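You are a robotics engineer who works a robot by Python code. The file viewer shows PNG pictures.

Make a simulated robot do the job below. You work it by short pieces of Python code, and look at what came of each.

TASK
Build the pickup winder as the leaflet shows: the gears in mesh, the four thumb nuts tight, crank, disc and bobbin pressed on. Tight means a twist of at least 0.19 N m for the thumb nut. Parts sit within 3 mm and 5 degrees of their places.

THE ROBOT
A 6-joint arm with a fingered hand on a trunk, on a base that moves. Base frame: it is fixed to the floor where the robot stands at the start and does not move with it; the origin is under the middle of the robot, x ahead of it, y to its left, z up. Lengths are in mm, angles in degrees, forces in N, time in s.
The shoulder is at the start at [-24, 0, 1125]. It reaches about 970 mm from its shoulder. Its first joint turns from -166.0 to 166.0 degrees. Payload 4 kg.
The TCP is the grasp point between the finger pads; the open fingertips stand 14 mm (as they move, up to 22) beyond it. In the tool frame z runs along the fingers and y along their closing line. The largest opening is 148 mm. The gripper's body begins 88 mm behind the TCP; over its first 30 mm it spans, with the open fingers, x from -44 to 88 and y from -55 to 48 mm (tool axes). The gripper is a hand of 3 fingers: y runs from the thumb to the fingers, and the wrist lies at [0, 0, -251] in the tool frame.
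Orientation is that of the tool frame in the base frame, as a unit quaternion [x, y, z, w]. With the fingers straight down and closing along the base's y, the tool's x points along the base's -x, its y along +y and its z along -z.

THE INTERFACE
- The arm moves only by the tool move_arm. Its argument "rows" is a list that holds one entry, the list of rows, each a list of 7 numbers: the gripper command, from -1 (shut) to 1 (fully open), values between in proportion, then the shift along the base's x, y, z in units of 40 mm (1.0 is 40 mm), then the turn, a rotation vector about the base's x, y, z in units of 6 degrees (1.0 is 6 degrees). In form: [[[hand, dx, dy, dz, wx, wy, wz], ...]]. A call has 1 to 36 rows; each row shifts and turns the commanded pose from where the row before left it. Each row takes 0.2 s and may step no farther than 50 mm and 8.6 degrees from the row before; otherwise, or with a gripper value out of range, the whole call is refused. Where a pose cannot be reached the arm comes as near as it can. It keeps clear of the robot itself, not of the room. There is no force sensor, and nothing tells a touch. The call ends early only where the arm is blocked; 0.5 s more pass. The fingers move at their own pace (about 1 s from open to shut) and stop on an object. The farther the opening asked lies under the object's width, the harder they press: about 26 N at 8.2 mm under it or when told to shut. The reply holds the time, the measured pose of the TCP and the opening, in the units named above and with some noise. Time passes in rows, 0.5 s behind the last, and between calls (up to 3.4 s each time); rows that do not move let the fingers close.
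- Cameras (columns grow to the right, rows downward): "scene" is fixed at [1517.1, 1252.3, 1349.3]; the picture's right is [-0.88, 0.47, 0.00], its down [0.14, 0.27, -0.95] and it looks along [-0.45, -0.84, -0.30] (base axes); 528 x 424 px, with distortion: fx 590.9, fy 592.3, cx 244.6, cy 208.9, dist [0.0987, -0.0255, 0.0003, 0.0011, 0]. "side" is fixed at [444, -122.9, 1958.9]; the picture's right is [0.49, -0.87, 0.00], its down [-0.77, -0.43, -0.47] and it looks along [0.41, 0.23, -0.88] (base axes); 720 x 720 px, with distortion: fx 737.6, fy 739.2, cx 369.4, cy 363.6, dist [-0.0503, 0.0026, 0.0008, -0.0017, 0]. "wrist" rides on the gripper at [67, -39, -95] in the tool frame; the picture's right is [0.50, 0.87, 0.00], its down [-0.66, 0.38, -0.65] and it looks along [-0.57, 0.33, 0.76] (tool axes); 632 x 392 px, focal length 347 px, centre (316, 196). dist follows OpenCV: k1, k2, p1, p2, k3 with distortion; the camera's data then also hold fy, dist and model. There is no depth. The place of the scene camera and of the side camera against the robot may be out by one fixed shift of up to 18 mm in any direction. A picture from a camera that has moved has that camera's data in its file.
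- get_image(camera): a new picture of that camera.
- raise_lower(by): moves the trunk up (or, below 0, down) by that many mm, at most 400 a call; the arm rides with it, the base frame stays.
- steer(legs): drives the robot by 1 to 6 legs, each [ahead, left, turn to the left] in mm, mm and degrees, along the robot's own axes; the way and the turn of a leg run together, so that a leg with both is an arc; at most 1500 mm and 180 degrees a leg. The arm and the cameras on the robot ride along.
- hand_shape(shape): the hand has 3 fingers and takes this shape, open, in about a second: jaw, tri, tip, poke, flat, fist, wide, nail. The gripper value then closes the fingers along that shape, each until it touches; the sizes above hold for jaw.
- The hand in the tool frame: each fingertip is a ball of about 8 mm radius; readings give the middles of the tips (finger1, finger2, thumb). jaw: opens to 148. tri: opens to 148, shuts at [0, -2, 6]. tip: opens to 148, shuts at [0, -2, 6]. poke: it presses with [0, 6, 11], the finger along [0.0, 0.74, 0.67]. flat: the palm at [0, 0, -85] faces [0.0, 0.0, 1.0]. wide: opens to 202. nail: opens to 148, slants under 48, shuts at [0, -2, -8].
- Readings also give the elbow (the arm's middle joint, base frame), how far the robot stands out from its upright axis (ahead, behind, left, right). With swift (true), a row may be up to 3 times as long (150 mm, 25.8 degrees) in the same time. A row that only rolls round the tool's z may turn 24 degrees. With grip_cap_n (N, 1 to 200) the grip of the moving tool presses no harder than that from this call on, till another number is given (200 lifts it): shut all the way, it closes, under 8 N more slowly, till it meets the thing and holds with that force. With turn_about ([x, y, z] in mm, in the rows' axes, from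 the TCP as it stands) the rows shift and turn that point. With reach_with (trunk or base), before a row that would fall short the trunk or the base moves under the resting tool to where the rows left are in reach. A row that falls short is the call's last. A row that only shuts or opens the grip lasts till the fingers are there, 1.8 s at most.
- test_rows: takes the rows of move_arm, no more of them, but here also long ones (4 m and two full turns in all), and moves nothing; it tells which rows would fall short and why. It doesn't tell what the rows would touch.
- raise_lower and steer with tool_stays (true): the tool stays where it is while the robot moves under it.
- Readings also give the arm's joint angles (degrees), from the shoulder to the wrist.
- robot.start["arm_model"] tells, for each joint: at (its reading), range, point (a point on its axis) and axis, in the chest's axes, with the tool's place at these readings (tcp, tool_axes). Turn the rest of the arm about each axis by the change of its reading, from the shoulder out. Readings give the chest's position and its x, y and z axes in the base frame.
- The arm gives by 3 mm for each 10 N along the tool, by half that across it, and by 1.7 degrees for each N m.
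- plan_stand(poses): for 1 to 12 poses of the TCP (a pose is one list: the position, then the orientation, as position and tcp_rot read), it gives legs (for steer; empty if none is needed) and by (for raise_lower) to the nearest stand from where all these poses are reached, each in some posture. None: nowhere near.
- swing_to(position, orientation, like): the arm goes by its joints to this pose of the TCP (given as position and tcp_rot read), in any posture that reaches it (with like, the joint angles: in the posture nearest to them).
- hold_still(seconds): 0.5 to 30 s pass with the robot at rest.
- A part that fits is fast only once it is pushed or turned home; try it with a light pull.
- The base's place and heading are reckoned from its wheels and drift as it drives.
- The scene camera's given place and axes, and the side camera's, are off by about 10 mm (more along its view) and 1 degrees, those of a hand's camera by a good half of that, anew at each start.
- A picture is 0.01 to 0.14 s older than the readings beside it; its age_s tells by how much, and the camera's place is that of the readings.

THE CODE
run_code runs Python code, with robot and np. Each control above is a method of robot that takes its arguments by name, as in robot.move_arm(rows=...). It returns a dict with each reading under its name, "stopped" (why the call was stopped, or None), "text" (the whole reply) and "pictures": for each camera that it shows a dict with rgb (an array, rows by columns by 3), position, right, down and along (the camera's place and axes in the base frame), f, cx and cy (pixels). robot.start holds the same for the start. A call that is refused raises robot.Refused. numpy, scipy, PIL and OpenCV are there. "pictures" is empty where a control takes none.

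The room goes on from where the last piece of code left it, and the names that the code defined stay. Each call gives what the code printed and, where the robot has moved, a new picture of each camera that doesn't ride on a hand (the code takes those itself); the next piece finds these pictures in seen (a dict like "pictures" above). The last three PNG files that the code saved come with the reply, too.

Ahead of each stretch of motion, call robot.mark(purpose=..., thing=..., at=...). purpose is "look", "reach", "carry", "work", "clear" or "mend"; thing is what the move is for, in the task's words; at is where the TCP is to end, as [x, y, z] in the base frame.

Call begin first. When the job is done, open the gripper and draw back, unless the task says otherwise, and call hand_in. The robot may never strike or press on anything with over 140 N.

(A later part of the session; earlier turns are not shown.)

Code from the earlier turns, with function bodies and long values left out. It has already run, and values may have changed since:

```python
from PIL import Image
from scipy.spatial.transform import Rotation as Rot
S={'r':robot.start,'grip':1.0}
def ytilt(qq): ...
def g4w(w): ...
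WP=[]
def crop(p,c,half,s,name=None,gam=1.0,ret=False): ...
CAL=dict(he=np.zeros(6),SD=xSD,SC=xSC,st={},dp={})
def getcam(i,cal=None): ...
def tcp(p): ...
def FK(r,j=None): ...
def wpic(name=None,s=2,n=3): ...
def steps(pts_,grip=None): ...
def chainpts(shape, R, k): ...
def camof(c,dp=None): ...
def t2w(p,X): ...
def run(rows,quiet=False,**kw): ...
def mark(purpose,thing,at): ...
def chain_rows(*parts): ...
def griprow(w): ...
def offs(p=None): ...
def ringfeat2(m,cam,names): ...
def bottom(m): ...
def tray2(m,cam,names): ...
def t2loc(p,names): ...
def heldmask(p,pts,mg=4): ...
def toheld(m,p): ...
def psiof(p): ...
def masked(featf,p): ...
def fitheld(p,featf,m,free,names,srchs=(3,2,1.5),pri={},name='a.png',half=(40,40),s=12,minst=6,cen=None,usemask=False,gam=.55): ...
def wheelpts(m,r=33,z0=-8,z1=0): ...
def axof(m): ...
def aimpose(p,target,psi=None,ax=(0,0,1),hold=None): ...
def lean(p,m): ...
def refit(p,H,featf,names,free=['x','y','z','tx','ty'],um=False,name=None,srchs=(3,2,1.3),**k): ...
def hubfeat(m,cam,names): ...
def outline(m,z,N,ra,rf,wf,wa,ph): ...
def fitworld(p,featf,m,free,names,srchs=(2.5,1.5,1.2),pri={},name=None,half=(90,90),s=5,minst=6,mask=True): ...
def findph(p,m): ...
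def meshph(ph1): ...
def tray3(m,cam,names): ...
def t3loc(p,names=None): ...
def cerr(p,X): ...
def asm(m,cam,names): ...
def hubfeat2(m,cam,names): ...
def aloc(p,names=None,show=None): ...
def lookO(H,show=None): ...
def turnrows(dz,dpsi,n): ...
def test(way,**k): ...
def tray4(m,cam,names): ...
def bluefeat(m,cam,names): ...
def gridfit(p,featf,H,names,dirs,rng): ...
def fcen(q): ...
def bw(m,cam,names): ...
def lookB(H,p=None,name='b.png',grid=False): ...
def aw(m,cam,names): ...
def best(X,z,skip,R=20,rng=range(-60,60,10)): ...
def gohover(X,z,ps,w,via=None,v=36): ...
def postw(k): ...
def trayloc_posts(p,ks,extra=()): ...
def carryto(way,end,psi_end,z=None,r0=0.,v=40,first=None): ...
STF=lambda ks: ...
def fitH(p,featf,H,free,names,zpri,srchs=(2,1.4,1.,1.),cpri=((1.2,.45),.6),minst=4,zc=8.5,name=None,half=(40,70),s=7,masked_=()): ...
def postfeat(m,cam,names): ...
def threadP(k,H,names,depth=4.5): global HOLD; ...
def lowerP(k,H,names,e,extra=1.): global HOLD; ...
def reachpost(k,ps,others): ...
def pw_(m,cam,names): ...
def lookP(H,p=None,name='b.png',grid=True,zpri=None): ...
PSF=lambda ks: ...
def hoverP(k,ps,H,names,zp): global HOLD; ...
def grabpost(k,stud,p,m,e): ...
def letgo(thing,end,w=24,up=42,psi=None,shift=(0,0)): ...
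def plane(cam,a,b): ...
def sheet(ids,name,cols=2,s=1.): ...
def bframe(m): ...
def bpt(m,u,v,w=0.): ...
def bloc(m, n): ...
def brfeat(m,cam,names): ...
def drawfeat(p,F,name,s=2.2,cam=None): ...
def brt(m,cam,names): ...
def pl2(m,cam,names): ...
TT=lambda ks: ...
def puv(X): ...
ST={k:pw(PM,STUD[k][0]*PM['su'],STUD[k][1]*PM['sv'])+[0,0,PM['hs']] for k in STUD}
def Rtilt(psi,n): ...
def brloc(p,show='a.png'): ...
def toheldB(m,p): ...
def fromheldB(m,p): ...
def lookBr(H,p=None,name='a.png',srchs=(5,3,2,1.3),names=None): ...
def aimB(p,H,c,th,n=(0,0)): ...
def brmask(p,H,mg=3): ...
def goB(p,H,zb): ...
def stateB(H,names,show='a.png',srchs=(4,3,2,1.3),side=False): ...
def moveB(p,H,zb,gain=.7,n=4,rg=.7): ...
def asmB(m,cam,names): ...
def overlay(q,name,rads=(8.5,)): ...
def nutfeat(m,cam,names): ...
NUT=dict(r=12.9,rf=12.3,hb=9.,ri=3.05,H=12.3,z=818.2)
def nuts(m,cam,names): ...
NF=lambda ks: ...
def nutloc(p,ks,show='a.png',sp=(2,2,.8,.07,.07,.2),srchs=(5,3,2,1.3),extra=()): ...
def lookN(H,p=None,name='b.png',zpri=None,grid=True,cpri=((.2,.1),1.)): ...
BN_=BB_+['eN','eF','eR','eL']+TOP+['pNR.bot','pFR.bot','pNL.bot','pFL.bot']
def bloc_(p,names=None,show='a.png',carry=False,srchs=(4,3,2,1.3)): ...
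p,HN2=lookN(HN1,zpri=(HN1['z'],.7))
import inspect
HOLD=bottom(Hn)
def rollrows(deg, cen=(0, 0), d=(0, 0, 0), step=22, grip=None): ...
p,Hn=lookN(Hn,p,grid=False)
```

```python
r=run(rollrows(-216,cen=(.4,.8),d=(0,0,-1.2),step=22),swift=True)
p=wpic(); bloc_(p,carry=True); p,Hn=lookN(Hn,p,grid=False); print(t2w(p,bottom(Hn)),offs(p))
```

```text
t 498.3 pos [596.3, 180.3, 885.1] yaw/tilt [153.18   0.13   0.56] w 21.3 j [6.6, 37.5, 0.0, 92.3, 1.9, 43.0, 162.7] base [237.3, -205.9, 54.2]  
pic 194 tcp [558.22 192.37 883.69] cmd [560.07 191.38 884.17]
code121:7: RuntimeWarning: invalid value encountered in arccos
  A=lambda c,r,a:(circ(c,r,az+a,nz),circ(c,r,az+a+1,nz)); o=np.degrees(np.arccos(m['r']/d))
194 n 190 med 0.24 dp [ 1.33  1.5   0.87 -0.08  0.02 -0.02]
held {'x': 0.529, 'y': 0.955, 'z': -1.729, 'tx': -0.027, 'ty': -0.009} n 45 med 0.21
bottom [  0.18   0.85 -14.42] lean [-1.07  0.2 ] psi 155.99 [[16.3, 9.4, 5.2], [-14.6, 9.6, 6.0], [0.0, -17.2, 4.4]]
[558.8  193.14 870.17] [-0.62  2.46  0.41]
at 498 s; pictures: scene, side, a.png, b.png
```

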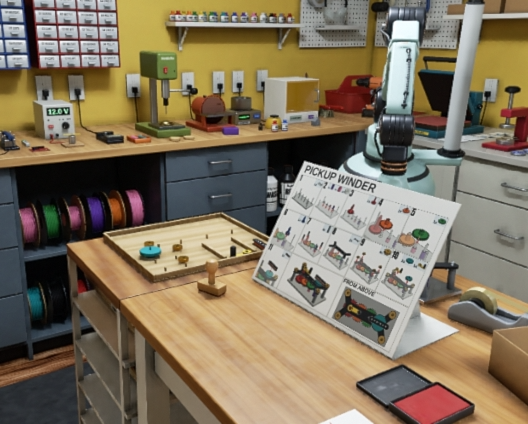

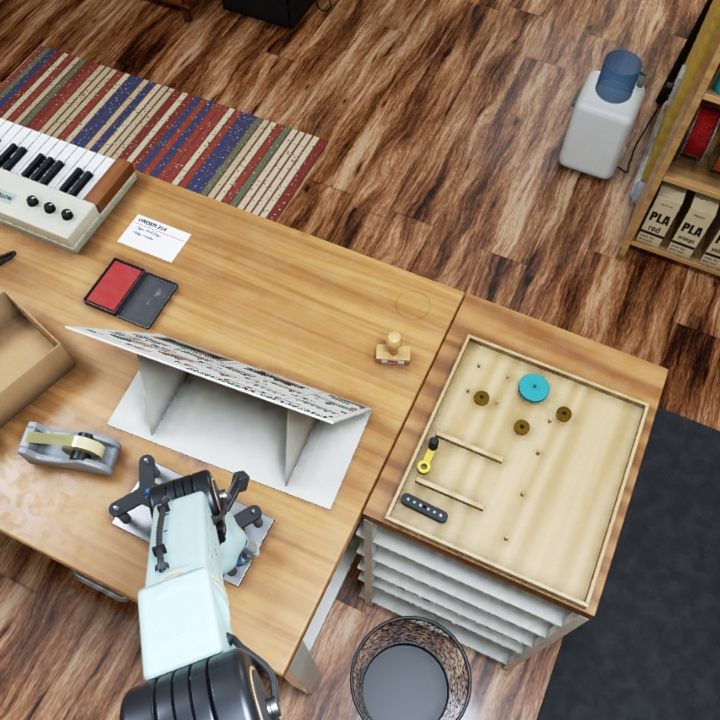

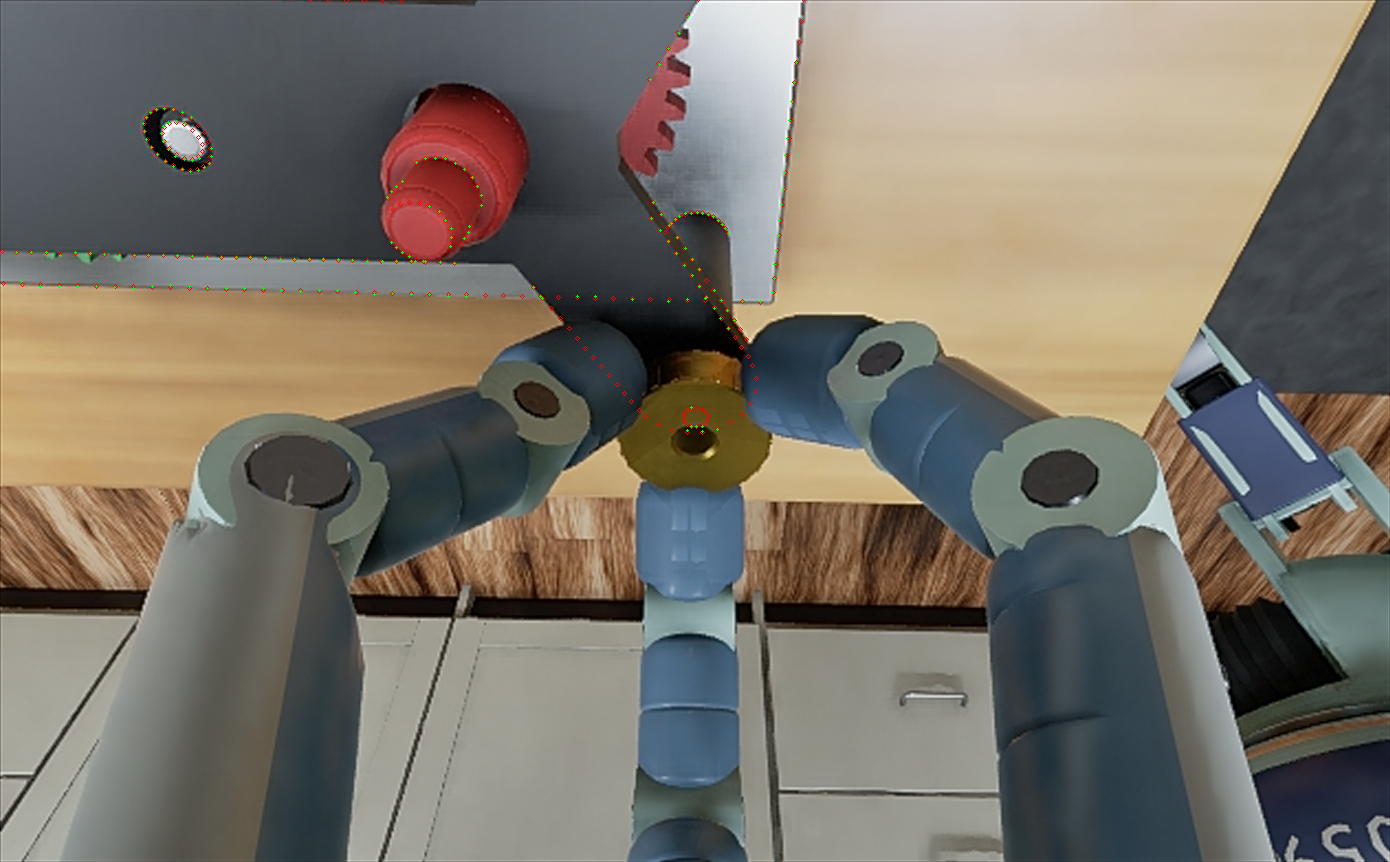

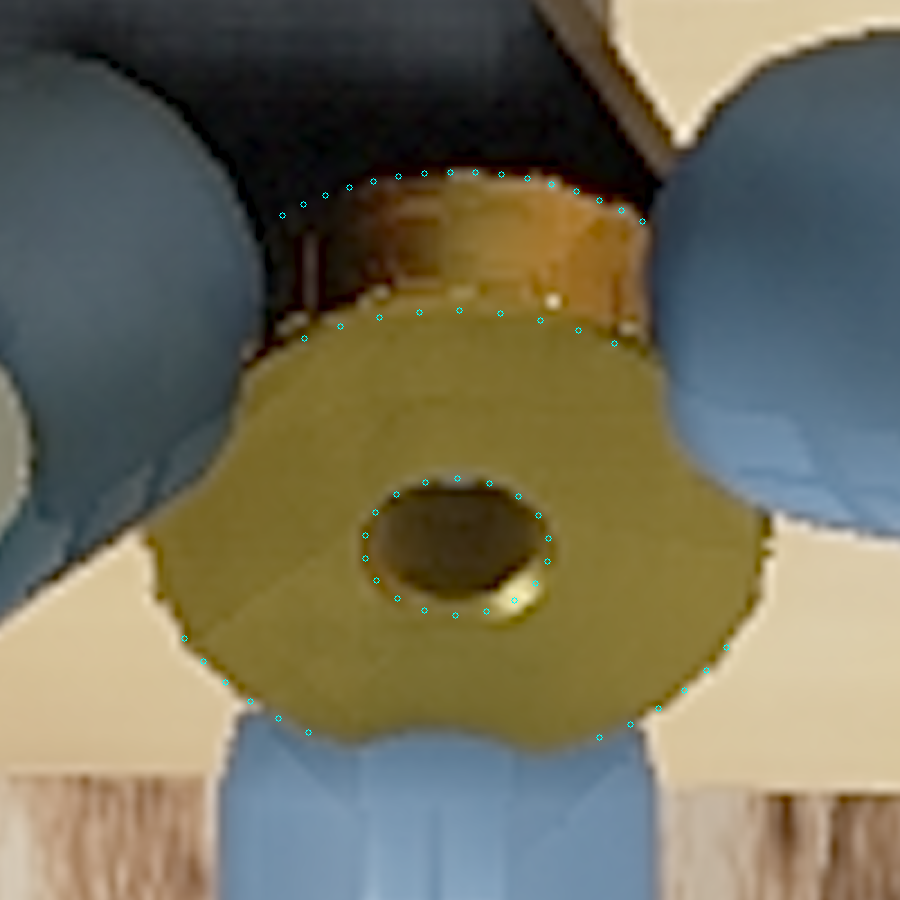

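```python
def sweepgap(z,w,dist=54.9,top=894,r=4.85,shape='jaw',r2=8.27,top2=883):
    g=[]
    for k in range(3):
        s=chainpts(shape,w/2+8,k)
        for rr,tp in((r,top),(r2,top2)):
            dh=np.abs(s[:,0]-dist)-rr; dv=z-s[:,1]-tp
            g.append((np.where((dh<0)&(dv<0),np.maximum(dh,dv),np.hypot(np.maximum(dh,0),np.maximum(dv,0)))-s[:,2]).min())
    return round(min(g),1)
for z in (881.3,882.5,884.6,888,892,896):
    print(z,[(w,sweepgap(z,w)) for w in (21,28,30,32,36)])
print(chainpts('jaw',18.5,0).round(1)); print(chainpts('jaw',18.5,2).round(1))
```

```text
881.3 [(21, np.float64(2.7)), (28, np.float64(0.3)), (30, np.float64(-0.3)), (32, np.float64(-0.8)), (36, np.float64(-1.7))]
882.5 [(21, np.float64(3.3)), (28, np.float64(1.0)), (30, np.float64(0.5)), (32, np.float64(0.0)), (36, np.float64(-1.6))]
884.6 [(21, np.float64(4.4)), (28, np.float64(1.9)), (30, np.float64(1.1)), (32, np.float64(0.2)), (36, np.float64(-1.4))]
888 [(21, np.float64(5.6)), (28, np.float64(2.7)), (30, np.float64(2.0)), (32, np.float64(1.2)), (36, np.float64(-0.1))]
892 [(21, np.float64(7.1)), (28, np.float64(4.6)), (30, np.float64(4.0)), (32, np.float64(3.5)), (36, np.float64(2.5))]
896 [(21, np.float64(9.3)), (28, np.float64(7.3)), (30, np.float64(6.8)), (32, np.float64(6.4)), (36, np.float64(5.0))]
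[[ 21.6   4.   10. ]
 [ 25.5   0.2  10. ]
 [ 29.7  -4.2  10. ]
 [ 35.1 -10.2  10. ]
 [ 38.4 -17.9  10. ]
 [ 41.8 -25.7  10. ]
 [ 45.2 -33.4  10. ]
 [ 48.6 -41.2  12.5]
 [ 45.5 -54.2  11.5]
 [ 42.4 -67.3  11.5]
 [ 39.3 -80.3  11.5]
 [ 36.2 -93.4  11.5]]
[[ 21.3   3.1  10. ]
 [ 23.9  -1.8  10. ]
 [ 26.6  -7.1  10. ]
 [ 29.9 -14.5  10. ]
 [ 35.  -21.3  10. ]
 [ 40.1 -28.   10. ]
 [ 45.1 -34.8  10. ]
 [ 50.2 -41.6  12.5]
 [ 46.7 -54.5  11.5]
 [ 43.2 -67.5  11.5]
 [ 39.7 -80.4  11.5]
 [ 36.2 -93.4  11.5]]
at 498 s; pictures: none, as the robot has not moved
```

```python
def backrows(deg,d=(0,0,0),lift=12,w=30,step=23.5,nu=3,nd=3):
    n=int(np.ceil(abs(deg)/step)); rows=[]
    zs=np.array([lift*min(1,np.sin(np.pi/2*min(1,i/nu)),np.sin(np.pi/2*min(1,(n-i)/nd))) for i in range(n+1)])
    for i in range(n):
        s=np.array(d,float)/n+[0,0,zs[i+1]-zs[i]]; rows.append([g4w(w),*(s/40).tolist(),0,0,deg/n/6])
    return rows
def nlook(H,**k):
    p=wpic(); bloc_(p,carry=True); p,H=lookN(H,p,grid=False,**k); print('nut top',t2w(p,[H['x'],H['y'],H['z']]).round(2),'tcp',tcp(p)[0].round(2),'offs',offs(p).round(2)); return p,H
run(griprow(30))
r=run(backrows(326,d=(-.4,-.6,1.4)),swift=True)
p=wpic(); bloc_(p,carry=True); p,Hn=lookN(dict(Hn,tx=0,ty=0),p,grid=True,cpri=None); print('nut top',t2w(p,[Hn['x'],Hn['y'],Hn['z']]),tcp(p)[0],offs(p))
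```

```text
t 499.4 pos [596.3, 179.6, 884.2] yaw/tilt [153.51   0.11   0.45] w 28.8 j [6.7, 37.5, 0.0, 92.2, 1.8, 43.0, 162.4] base [237.4, -205.9, 54.2]  
t 502.7 pos [595.0, 178.7, 885.2] yaw/tilt [119.74   0.23   0.4 ] w 30.4 j [6.9, 37.3, 0.0, 92.4, 2.1, 42.9, -164.2] base [237.4, -205.9, 54.2]  
pic 195 tcp [559.44 190.49 884.44] cmd [559.67 190.78 885.57]
195 n 159 med 0.43 dp [ 1.18  1.16  0.7   0.01 -0.05  0.04]
held {'x': 1.966, 'y': 0.702, 'z': -1.787, 'tx': -0.021, 'ty': -0.01} n 47 med 0.19
bottom [  1.7    0.57 -14.48] lean [-0.71  0.45] psi 122.54 [[20.4, 12.0, 5.5], [-19.2, 11.4, 5.6], [-0.2, -22.6, 6.1]]
nut top [558.96 192.98 883.31] [560.62 191.69 885.08] [ 0.95  0.91 -0.49]
at 503 s; pictures: scene, side, a.png, b.png
```

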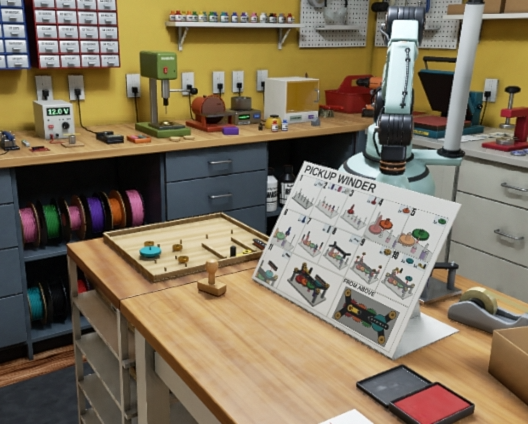

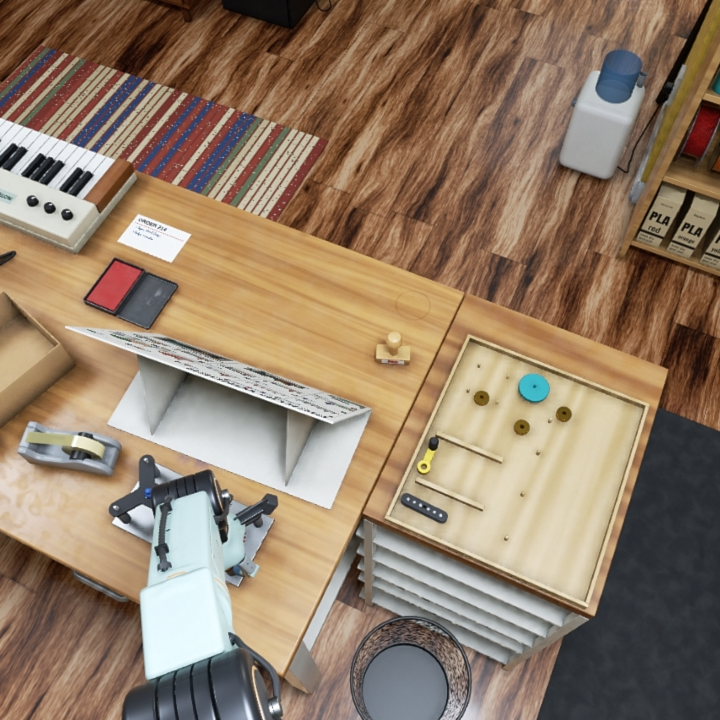

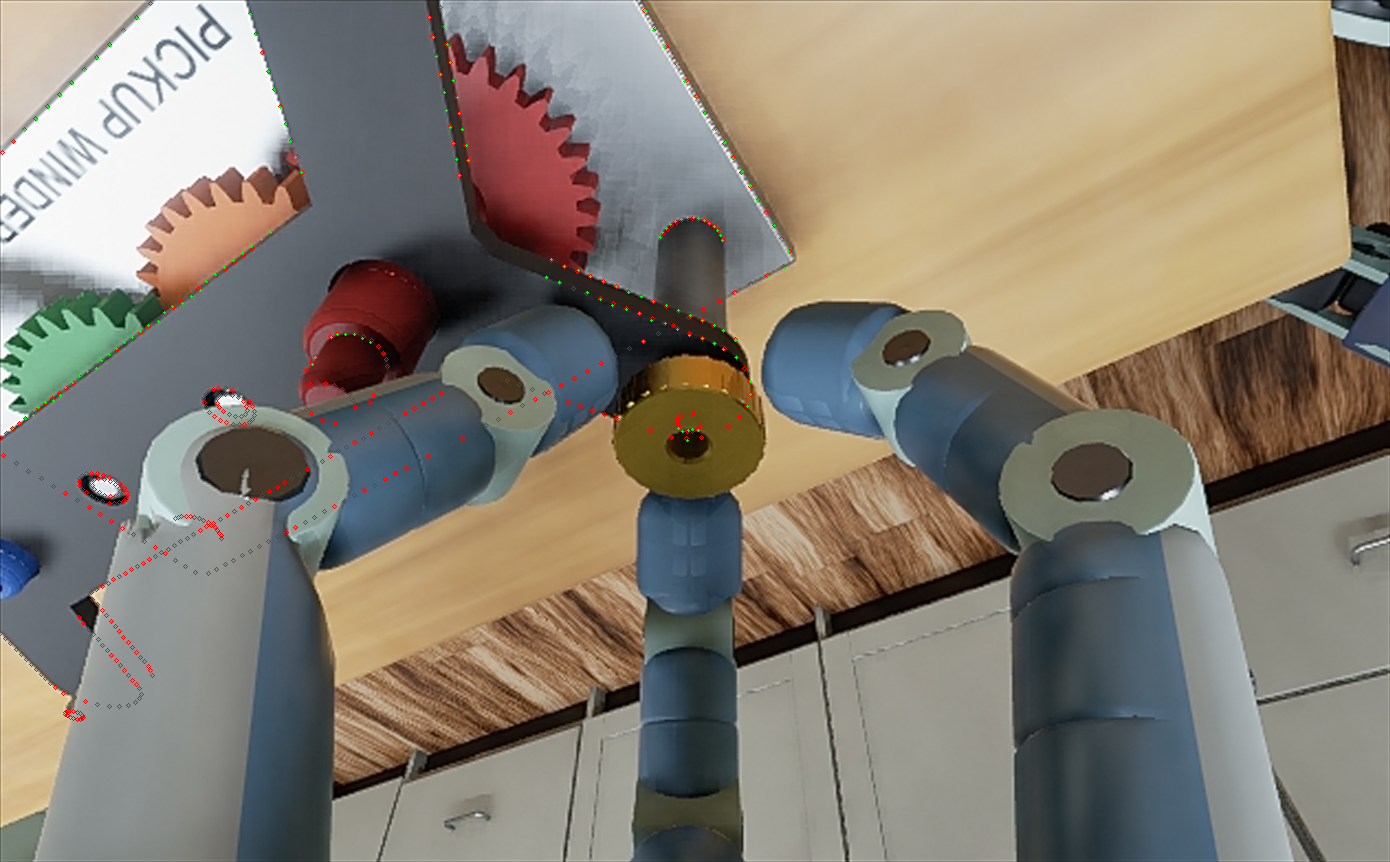

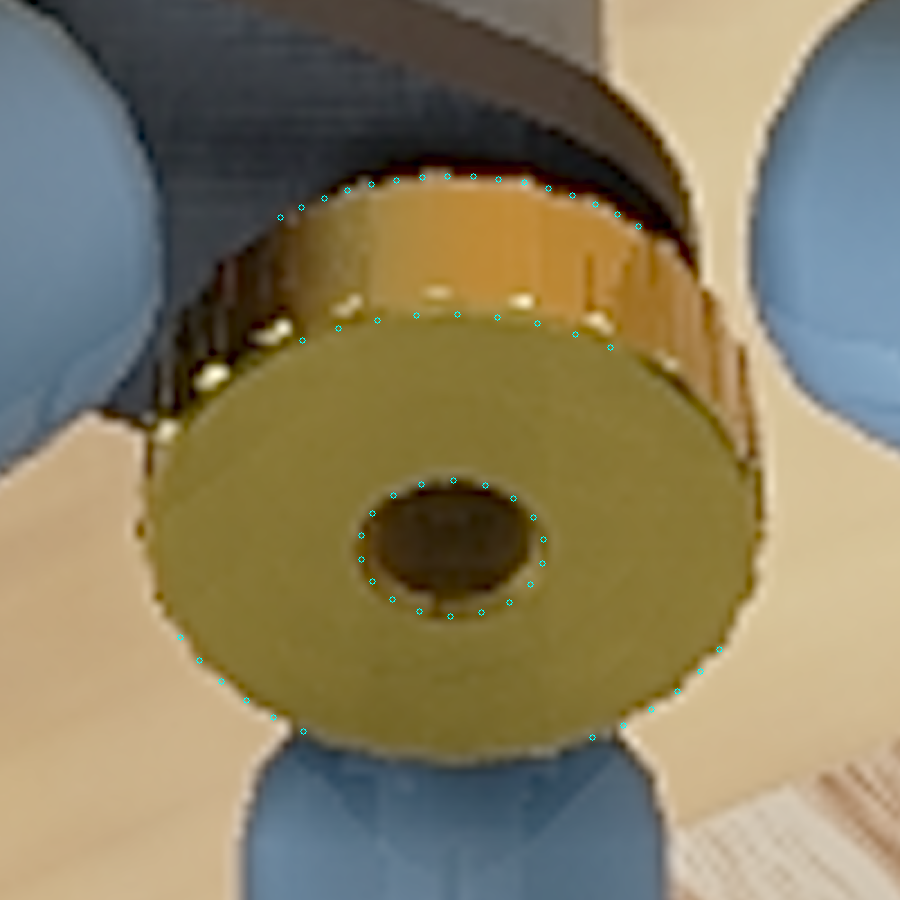

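```python
def nutz(p,key,z0,names=('far','band','hole'),sr=(2,1.3,1.)):
    cam=camof(p['id'],CAL['dp'].get(p['id'],np.zeros(6))) if False else getcam(p['id'])
    return cam
```

```text
at 503 s; pictures: none, as the robot has not moved
```

```python
def nutz(p,key,z0,names=('far','band'),show=None):
    m=dict(NUT,x=ST[key][0],y=ST[key][1],z=z0,tx=0.,ty=0.,ba=32)
    m=fitworld(p,nutfeat,m,['x','y','z'],list(names),srchs=(2.5,1.5,1.2),pri=dict(x=.15,y=.15,z=5),name=show,half=(50,50),s=9,minst=4,mask=False)
    return m['z']
print(NUT)
for i,z0 in zip(range(191,196),(885.5,884.1,883.4,882.9,883)):
    nutz(WP[i],'NR',z0,('farh','band')); nutz(WP[i],'NR',z0,('band',)); print()
```

```text
{'r': np.float64(12.939520097065158), 'rf': np.float64(12.866321631922096), 'hb': np.float64(8.963428363892739), 'ri': np.float64(3.8510520404342463), 'H': np.float64(12.691296813627446), 'z': np.float64(818.5912968136274)}
fit {'x': 558.99, 'y': 193.53, 'z': 886.16} n 27 med 0.26
fit {'x': 558.86, 'y': 193.25, 'z': 886.17} n 14 med 0.42

fit {'x': 558.89, 'y': 193.37, 'z': 884.64} n 27 med 0.29
fit {'x': 558.85, 'y': 193.24, 'z': 884.68} n 16 med 0.27

fit {'x': 558.59, 'y': 193.1, 'z': 883.58} n 27 med 0.28
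fit {'x': 558.76, 'y': 193.09, 'z': 883.33} n 16 med 0.19

fit {'x': 558.65, 'y': 193.11, 'z': 882.85} n 28 med 0.29
fit {'x': 558.77, 'y': 193.08, 'z': 883.13} n 16 med 0.22

fit {'x': 558.74, 'y': 193.06, 'z': 882.9} n 28 med 0.22
fit {'x': 558.75, 'y': 193.06, 'z': 882.95} n 16 med 0.29
at 503 s; pictures: none, as the robot has not moved
```

```python
def stroke(deg=326,shift=(0,0,0),feed=1.,cen=(.3,.5),cap=None):
    pre=steps([S['cp']+np.array(shift,float)],grip=-1.) if np.linalg.norm(shift)>.3 else []
    S['grip']=-1.
    rows=chain_rows(lambda:pre+griprow(None),lambda:rollrows(-deg,cen=cen,d=(0,0,-feed),step=23.5,grip=-1.))
    return run(rows,swift=True,**({'grip_cap_n':cap} if cap else {}))
def nsee(key,z0,show='b.png'):
    p=wpic(); bloc_(p,carry=True); z=nutz(p,key,z0,('farh','band'),show=show); t=tcp(p)[0]
    print('nut top %.2f gap %.2f'%(z,z-879.66),'tcp-stud',(t-[*ST[key][:2],z]).round(2),'offs',offs(p).round(2),'psi',round(psiof(p),2),'cmd psi',ytilt(S['cR'].as_quat())[0],p['r']['fingertips']); return p,z
stroke(326,shift=(-1.2,.9,0))
p,zn=nsee('NR',882)
```

```text
t 506.3 pos [594.4, 180.3, 883.5] yaw/tilt [153.18  -0.03   0.36] w 22.1 j [6.5, 37.5, 0.0, 92.3, 1.5, 42.9, 163.2] base [237.3, -205.9, 54.2]  
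pic 196 tcp [558.27 192.15 883.16] cmd [558.36 192.   884.57]
196 n 192 med 0.29 dp [ 1.16  1.96  0.84 -0.07  0.04 -0.03]
fit {'x': 558.67, 'y': 193.03, 'z': 882.06} n 28 med 0.33
nut top 882.06 gap 2.40 tcp-stud [0.51 1.01 2.  ] offs [ 0.91  2.09 -0.51] psi 155.92 cmd psi 156.0 [[16.6, 9.1, 5.9], [-14.6, 9.5, 4.6], [-0.4, -17.1, 5.0]]
at 506 s; pictures: scene, side, a.png, b.png
```

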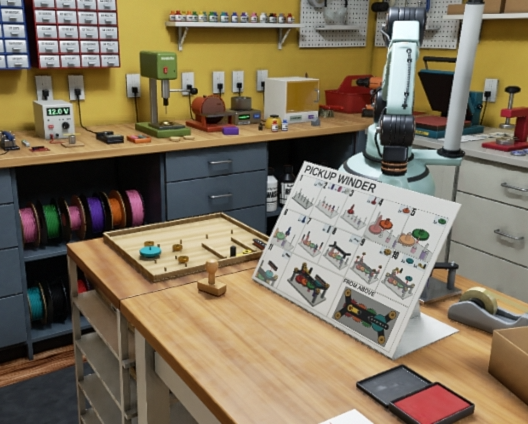

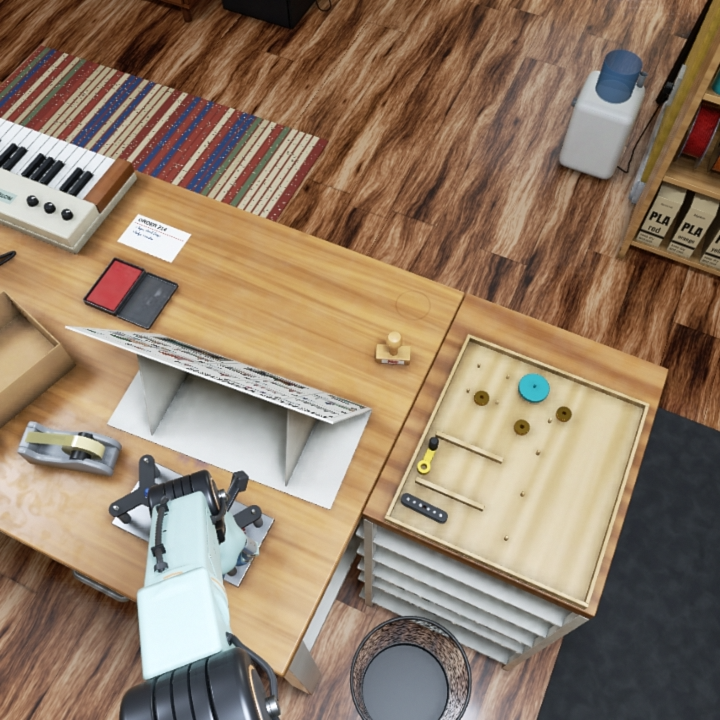

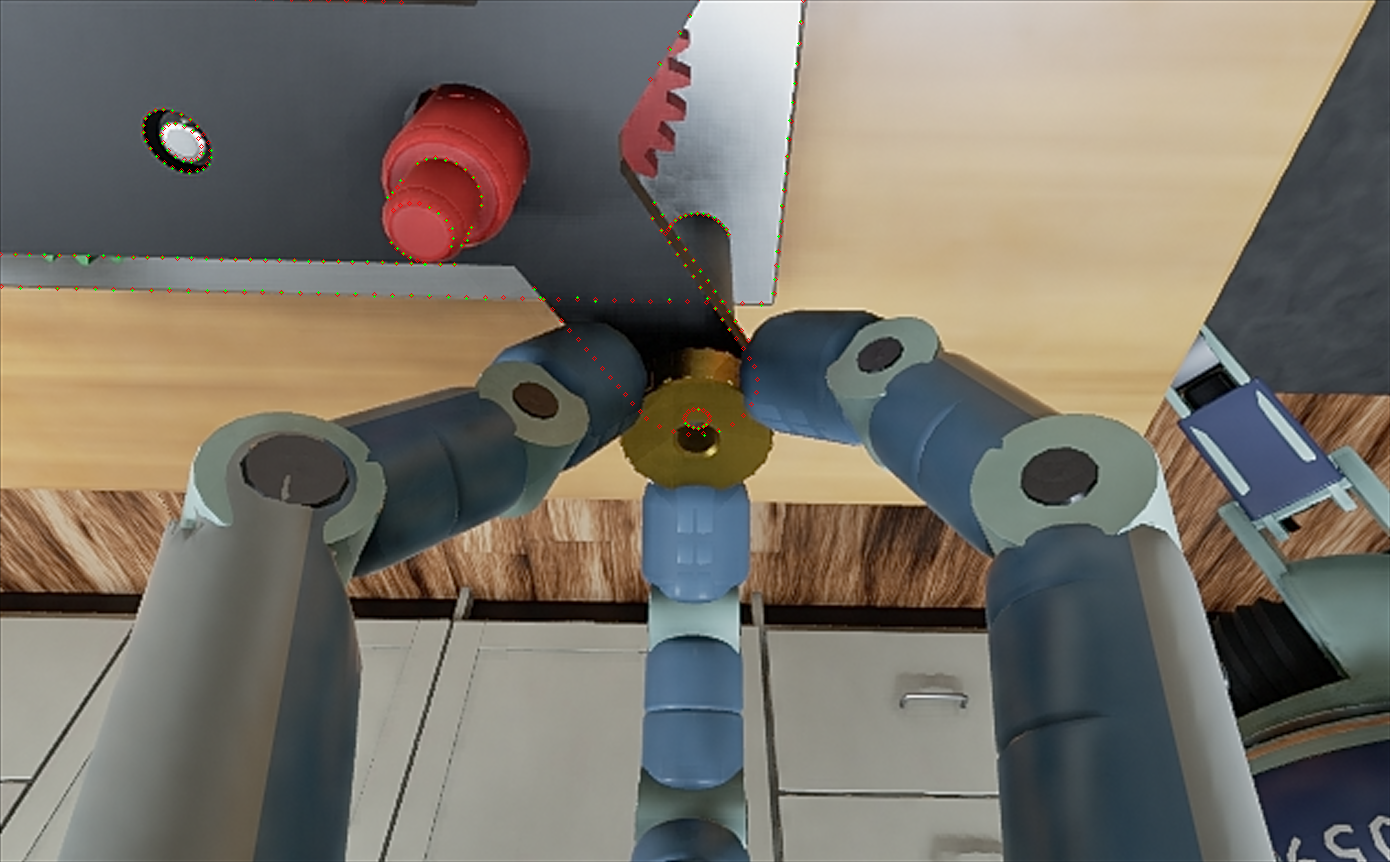

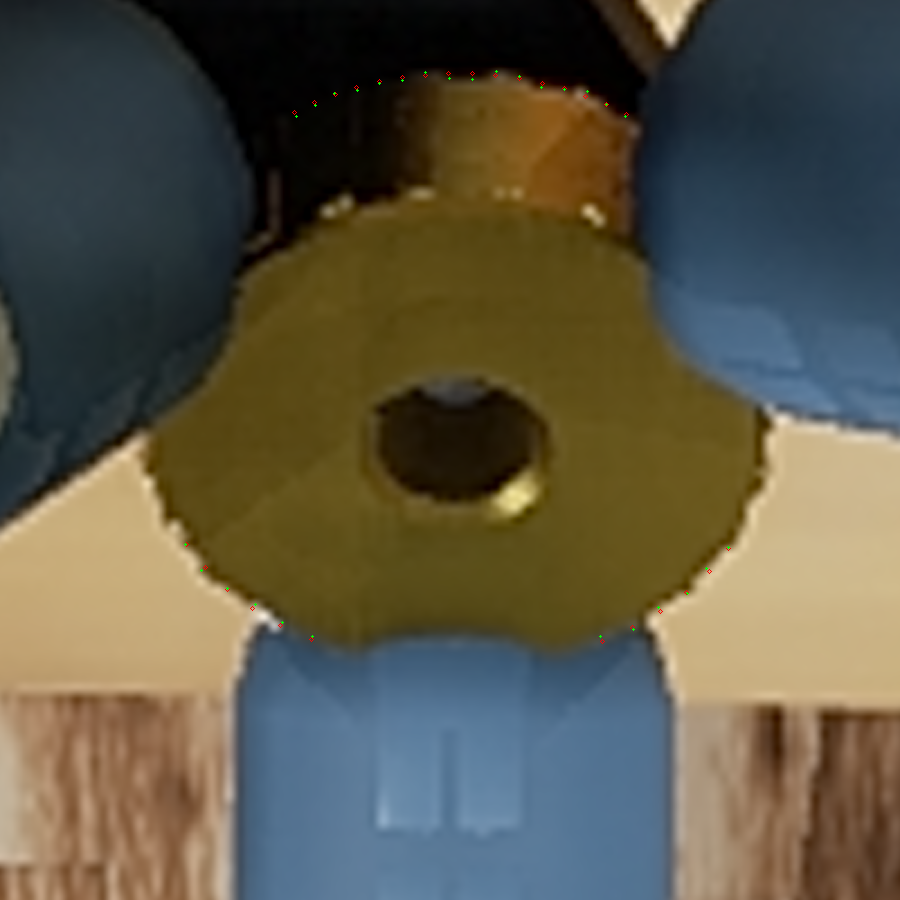

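```python
def regrip(deg=326,d=(0,0,0),lift=12,w=30):
    return run(chain_rows(lambda:griprow(w),lambda:backrows(deg,d=d,lift=lift,w=w)),swift=True)
regrip(326,d=(-.1,-.3,0))
stroke(326,feed=.9,cap=8)
p,zn=nsee('NR',881.2)
```

```text
t 510.4 pos [594.8, 179.2, 883.1] yaw/tilt [119.74   0.03   0.51] w 30.5 j [6.6, 37.6, 0.0, 92.2, 1.9, 42.9, -163.7] base [237.4, -205.9, 54.2]  
t 514.3 pos [594.9, 179.3, 882.3] yaw/tilt [152.93  -0.12   0.5 ] w 21.5 j [6.4, 37.8, 0.0, 92.0, 1.6, 43.2, 163.5] base [237.3, -205.9, 54.2]  
pic 197 tcp [557.66 192.69 881.79] cmd [558.16 192.03 883.67]
197 n 195 med 0.24 dp [ 1.63  1.78  0.72 -0.06  0.03 -0.03]
fit {'x': 558.65, 'y': 193.09, 'z': 881.14} n 27 med 0.20
nut top 881.14 gap 1.48 tcp-stud [0.4  1.42 1.41] offs [ 1.    2.47 -1.12] psi 155.66 cmd psi 156.0 [[16.8, 9.6, 7.3], [-15.0, 9.9, 4.6], [0.1, -16.8, 4.2]]
at 514 s; pictures: scene, side, a.png, b.png
```

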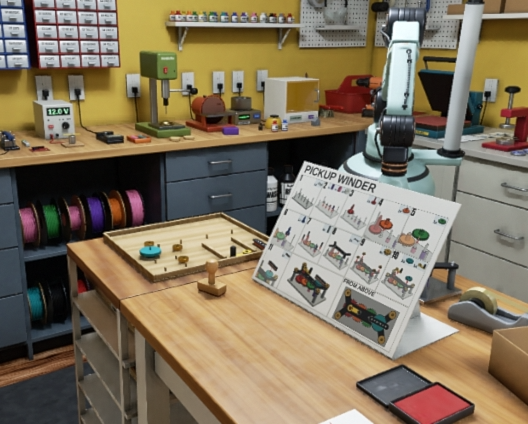

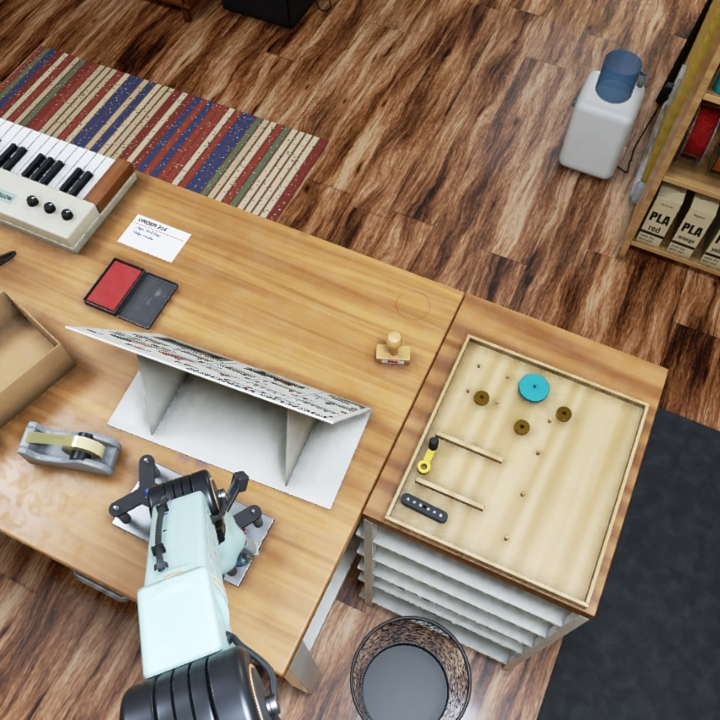

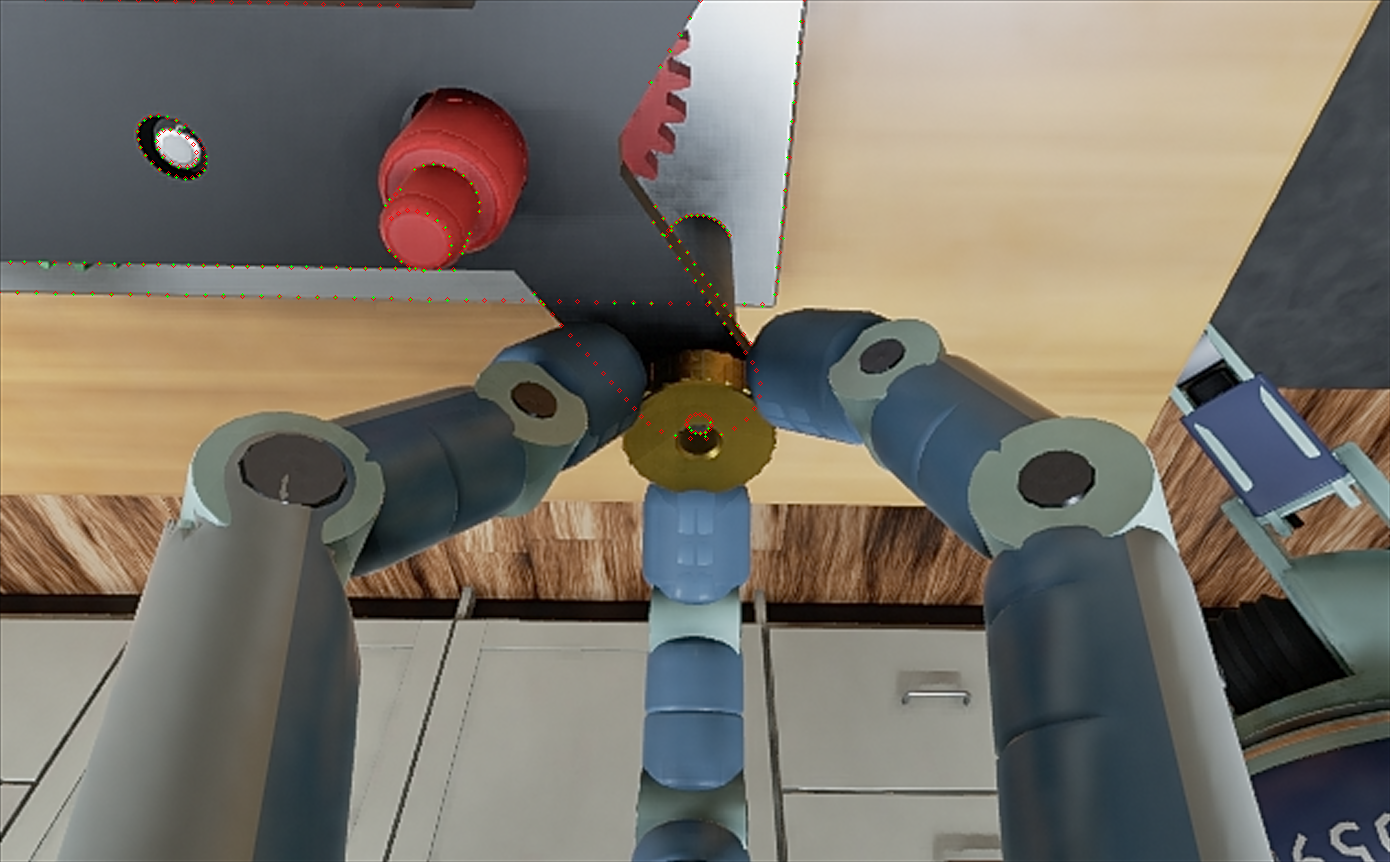

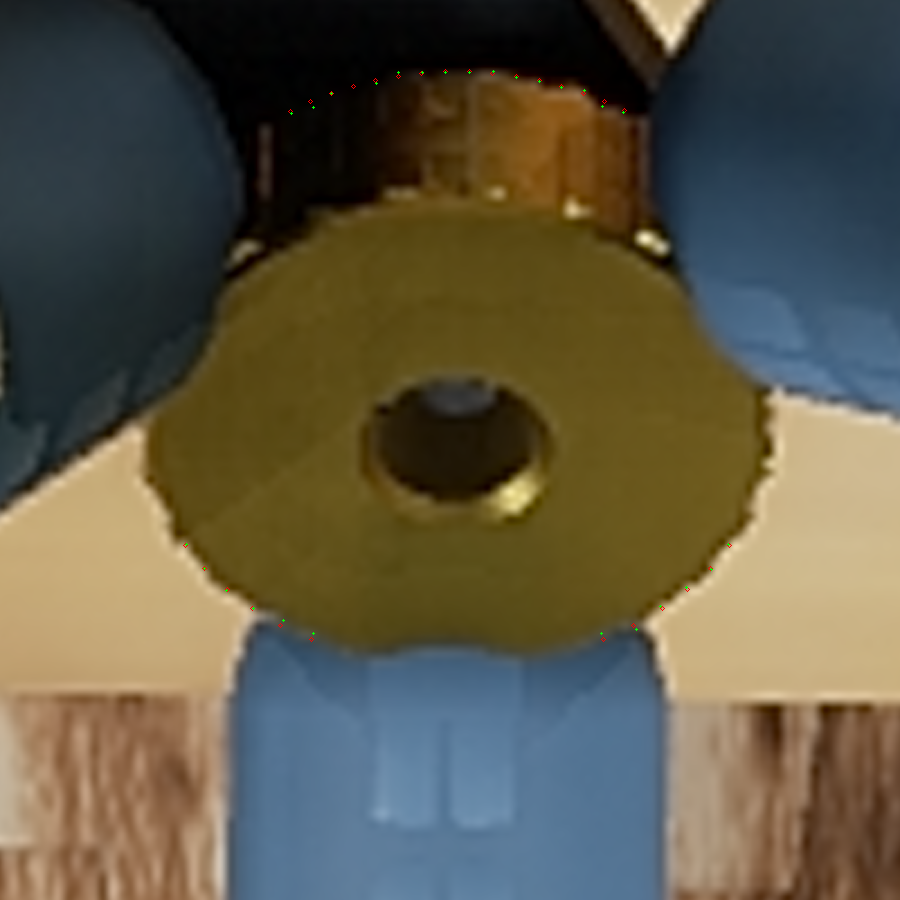

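```python
regrip(326,d=(-.1,-.4,.4))
stroke(326,feed=.9,cap=8)
p,zn=nsee('NR',880.3)
```

```text
t 518.4 pos [593.2, 181.5, 884.3] yaw/tilt [119.74  -0.03   0.41] w 30.9 j [6.3, 37.6, 0.0, 92.2, 1.6, 43.0, -163.3] base [237.3, -205.9, 54.2]  
t 522.2 pos [595.2, 179.5, 881.3] yaw/tilt [153.04  -0.14   0.39] w 20.9 j [6.4, 37.8, 0.0, 92.3, 1.5, 42.6, 163.5] base [237.4, -205.9, 54.2]  
pic 198 tcp [558.27 192.53 880.81] cmd [557.95 191.95 883.17]
198 n 159 med 0.36 dp [ 1.22  0.76  0.95 -0.    0.02 -0.04]
fit {'x': 558.71, 'y': 192.94, 'z': 880.84} n 27 med 0.23
nut top 880.84 gap 1.18 tcp-stud [0.64 0.33 0.96] offs [ 1.45  1.46 -1.38] psi 155.71 cmd psi 156.0 [[14.6, 8.9, 4.8], [-12.8, 8.1, 4.5], [0.4, -15.7, 3.6]]
at 522 s; pictures: scene, side, a.png, b.png
```

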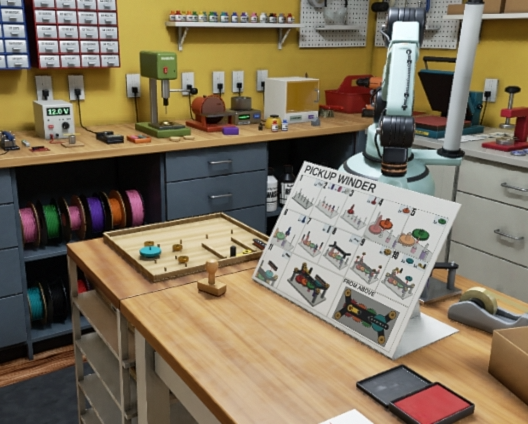

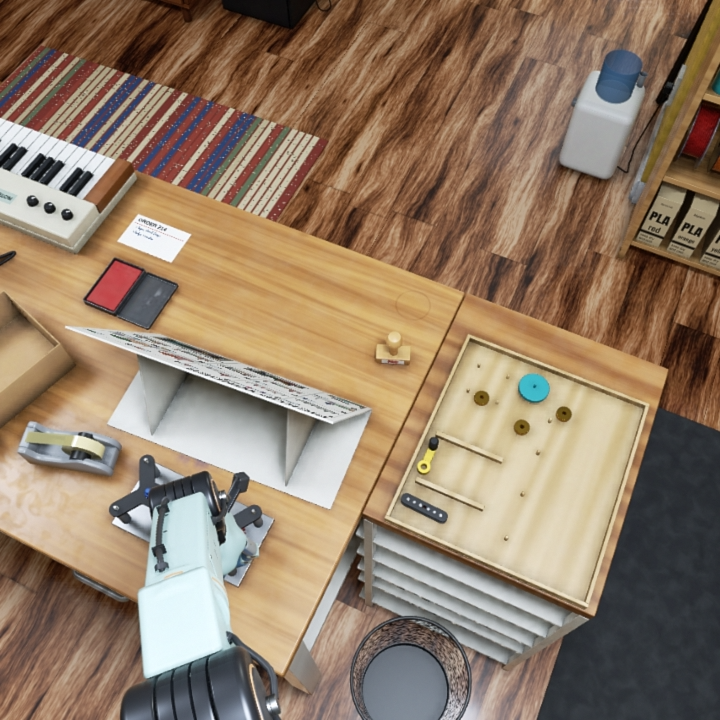

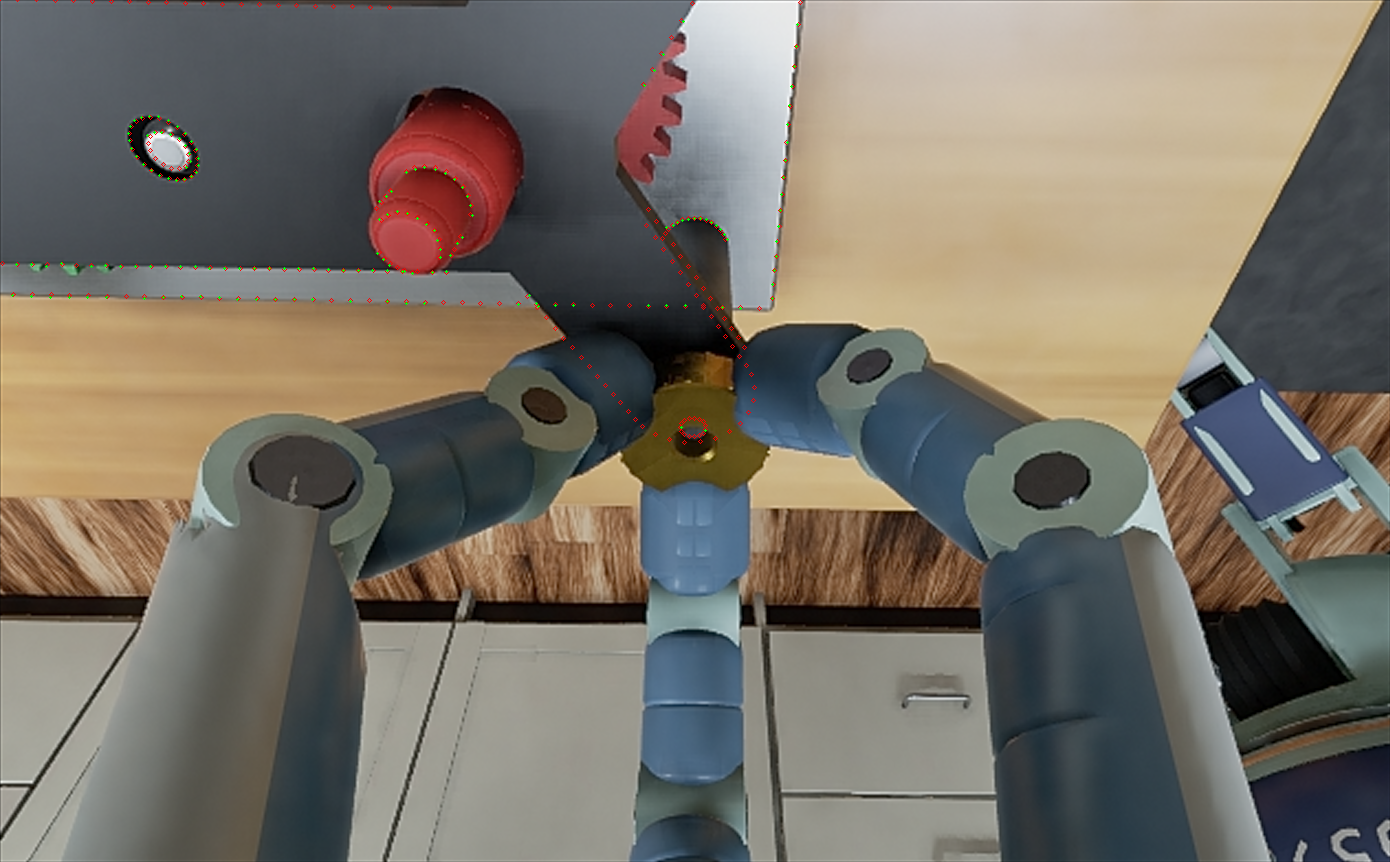

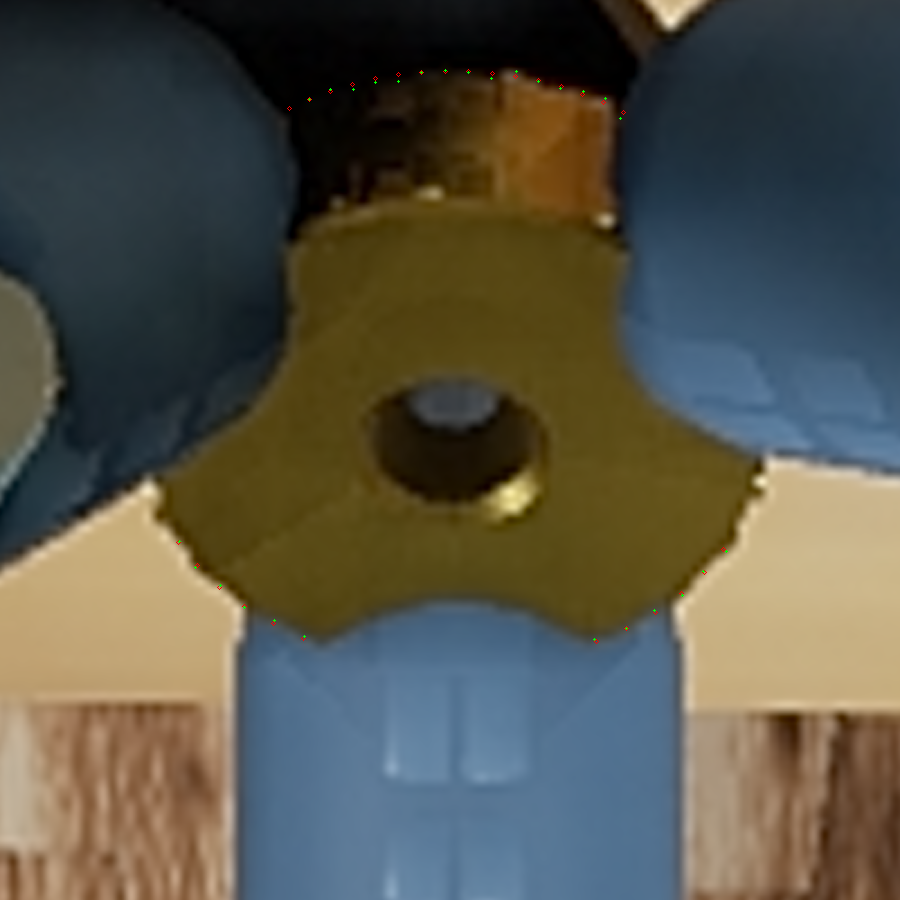

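```python
CAL['dp'][198]=CAL['dp'][197].copy()+[-.6,0.3,0.3,0,0,0]
bloc_(WP[198],srchs=(5,4,3,2,1.3)); print(nutz(WP[198],'NR',880.3,('farh','band')), tcp(WP[198])[0])
ims=[]
for i in (194,196,197,198):
    im=crop(WP[i],(316,190),(62,50),6,gam=.5,ret=True)[0]; ims.append(im); print(WP[i]['r']['fingertips'],WP[i]['r']['width'])
Image.fromarray(np.vstack([np.hstack(ims[:2]),np.hstack(ims[2:])])).save('b.png')
print(S['r']['text'])
```

```text
198 n 160 med 0.35 dp [ 1.2   0.77  0.95 -0.01  0.02 -0.05]
fit {'x': 558.7, 'y': 192.95, 'z': 880.85} n 27 med 0.24
880.846298955213 [559.39 193.42 881.79]
[[16.3, 9.4, 5.2], [-14.6, 9.6, 6.0], [0.0, -17.2, 4.4]] 21.3
[[16.6, 9.1, 5.9], [-14.6, 9.5, 4.6], [-0.4, -17.1, 5.0]] 22.1
[[16.8, 9.6, 7.3], [-15.0, 9.9, 4.6], [0.1, -16.8, 4.2]] 21.5
[[14.6, 8.9, 4.8], [-12.8, 8.1, 4.5], [0.4, -15.7, 3.6]] 20.9
time_s: 522.2
position: [595.2, 179.5, 881.3]
tcp_rot: [0.972, -0.233, -0.003, 0.002]
width: 20.9
shape: jaw
fingertips: [[14.6, 8.9, 4.8], [-12.8, 8.1, 4.5], [0.4, -15.7, 3.6]]
joint angles: [6.4, 37.8, 0.0, 92.3, 1.5, 42.6, 163.5]
elbow: [418.7, -11.9, 1362.1]
joints allow a turn about the tool's z of: [10.0, -330.0]
trunk travel left (down, up): [-275.0, 42.0]
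robot x, y, heading: [237.4, -205.9, 54.2]
stands out: [597.0, 278.0, 351.0, 260.0]
chest position: [205.5, -253.1, 1129.2]
chest axes: [[0.5835, 0.8013, -0.1321], [-0.8084, 0.5887, 0.0005], [0.0782, 0.1064, 0.9912]]
at 522 s; pictures: a.png, b.png
```

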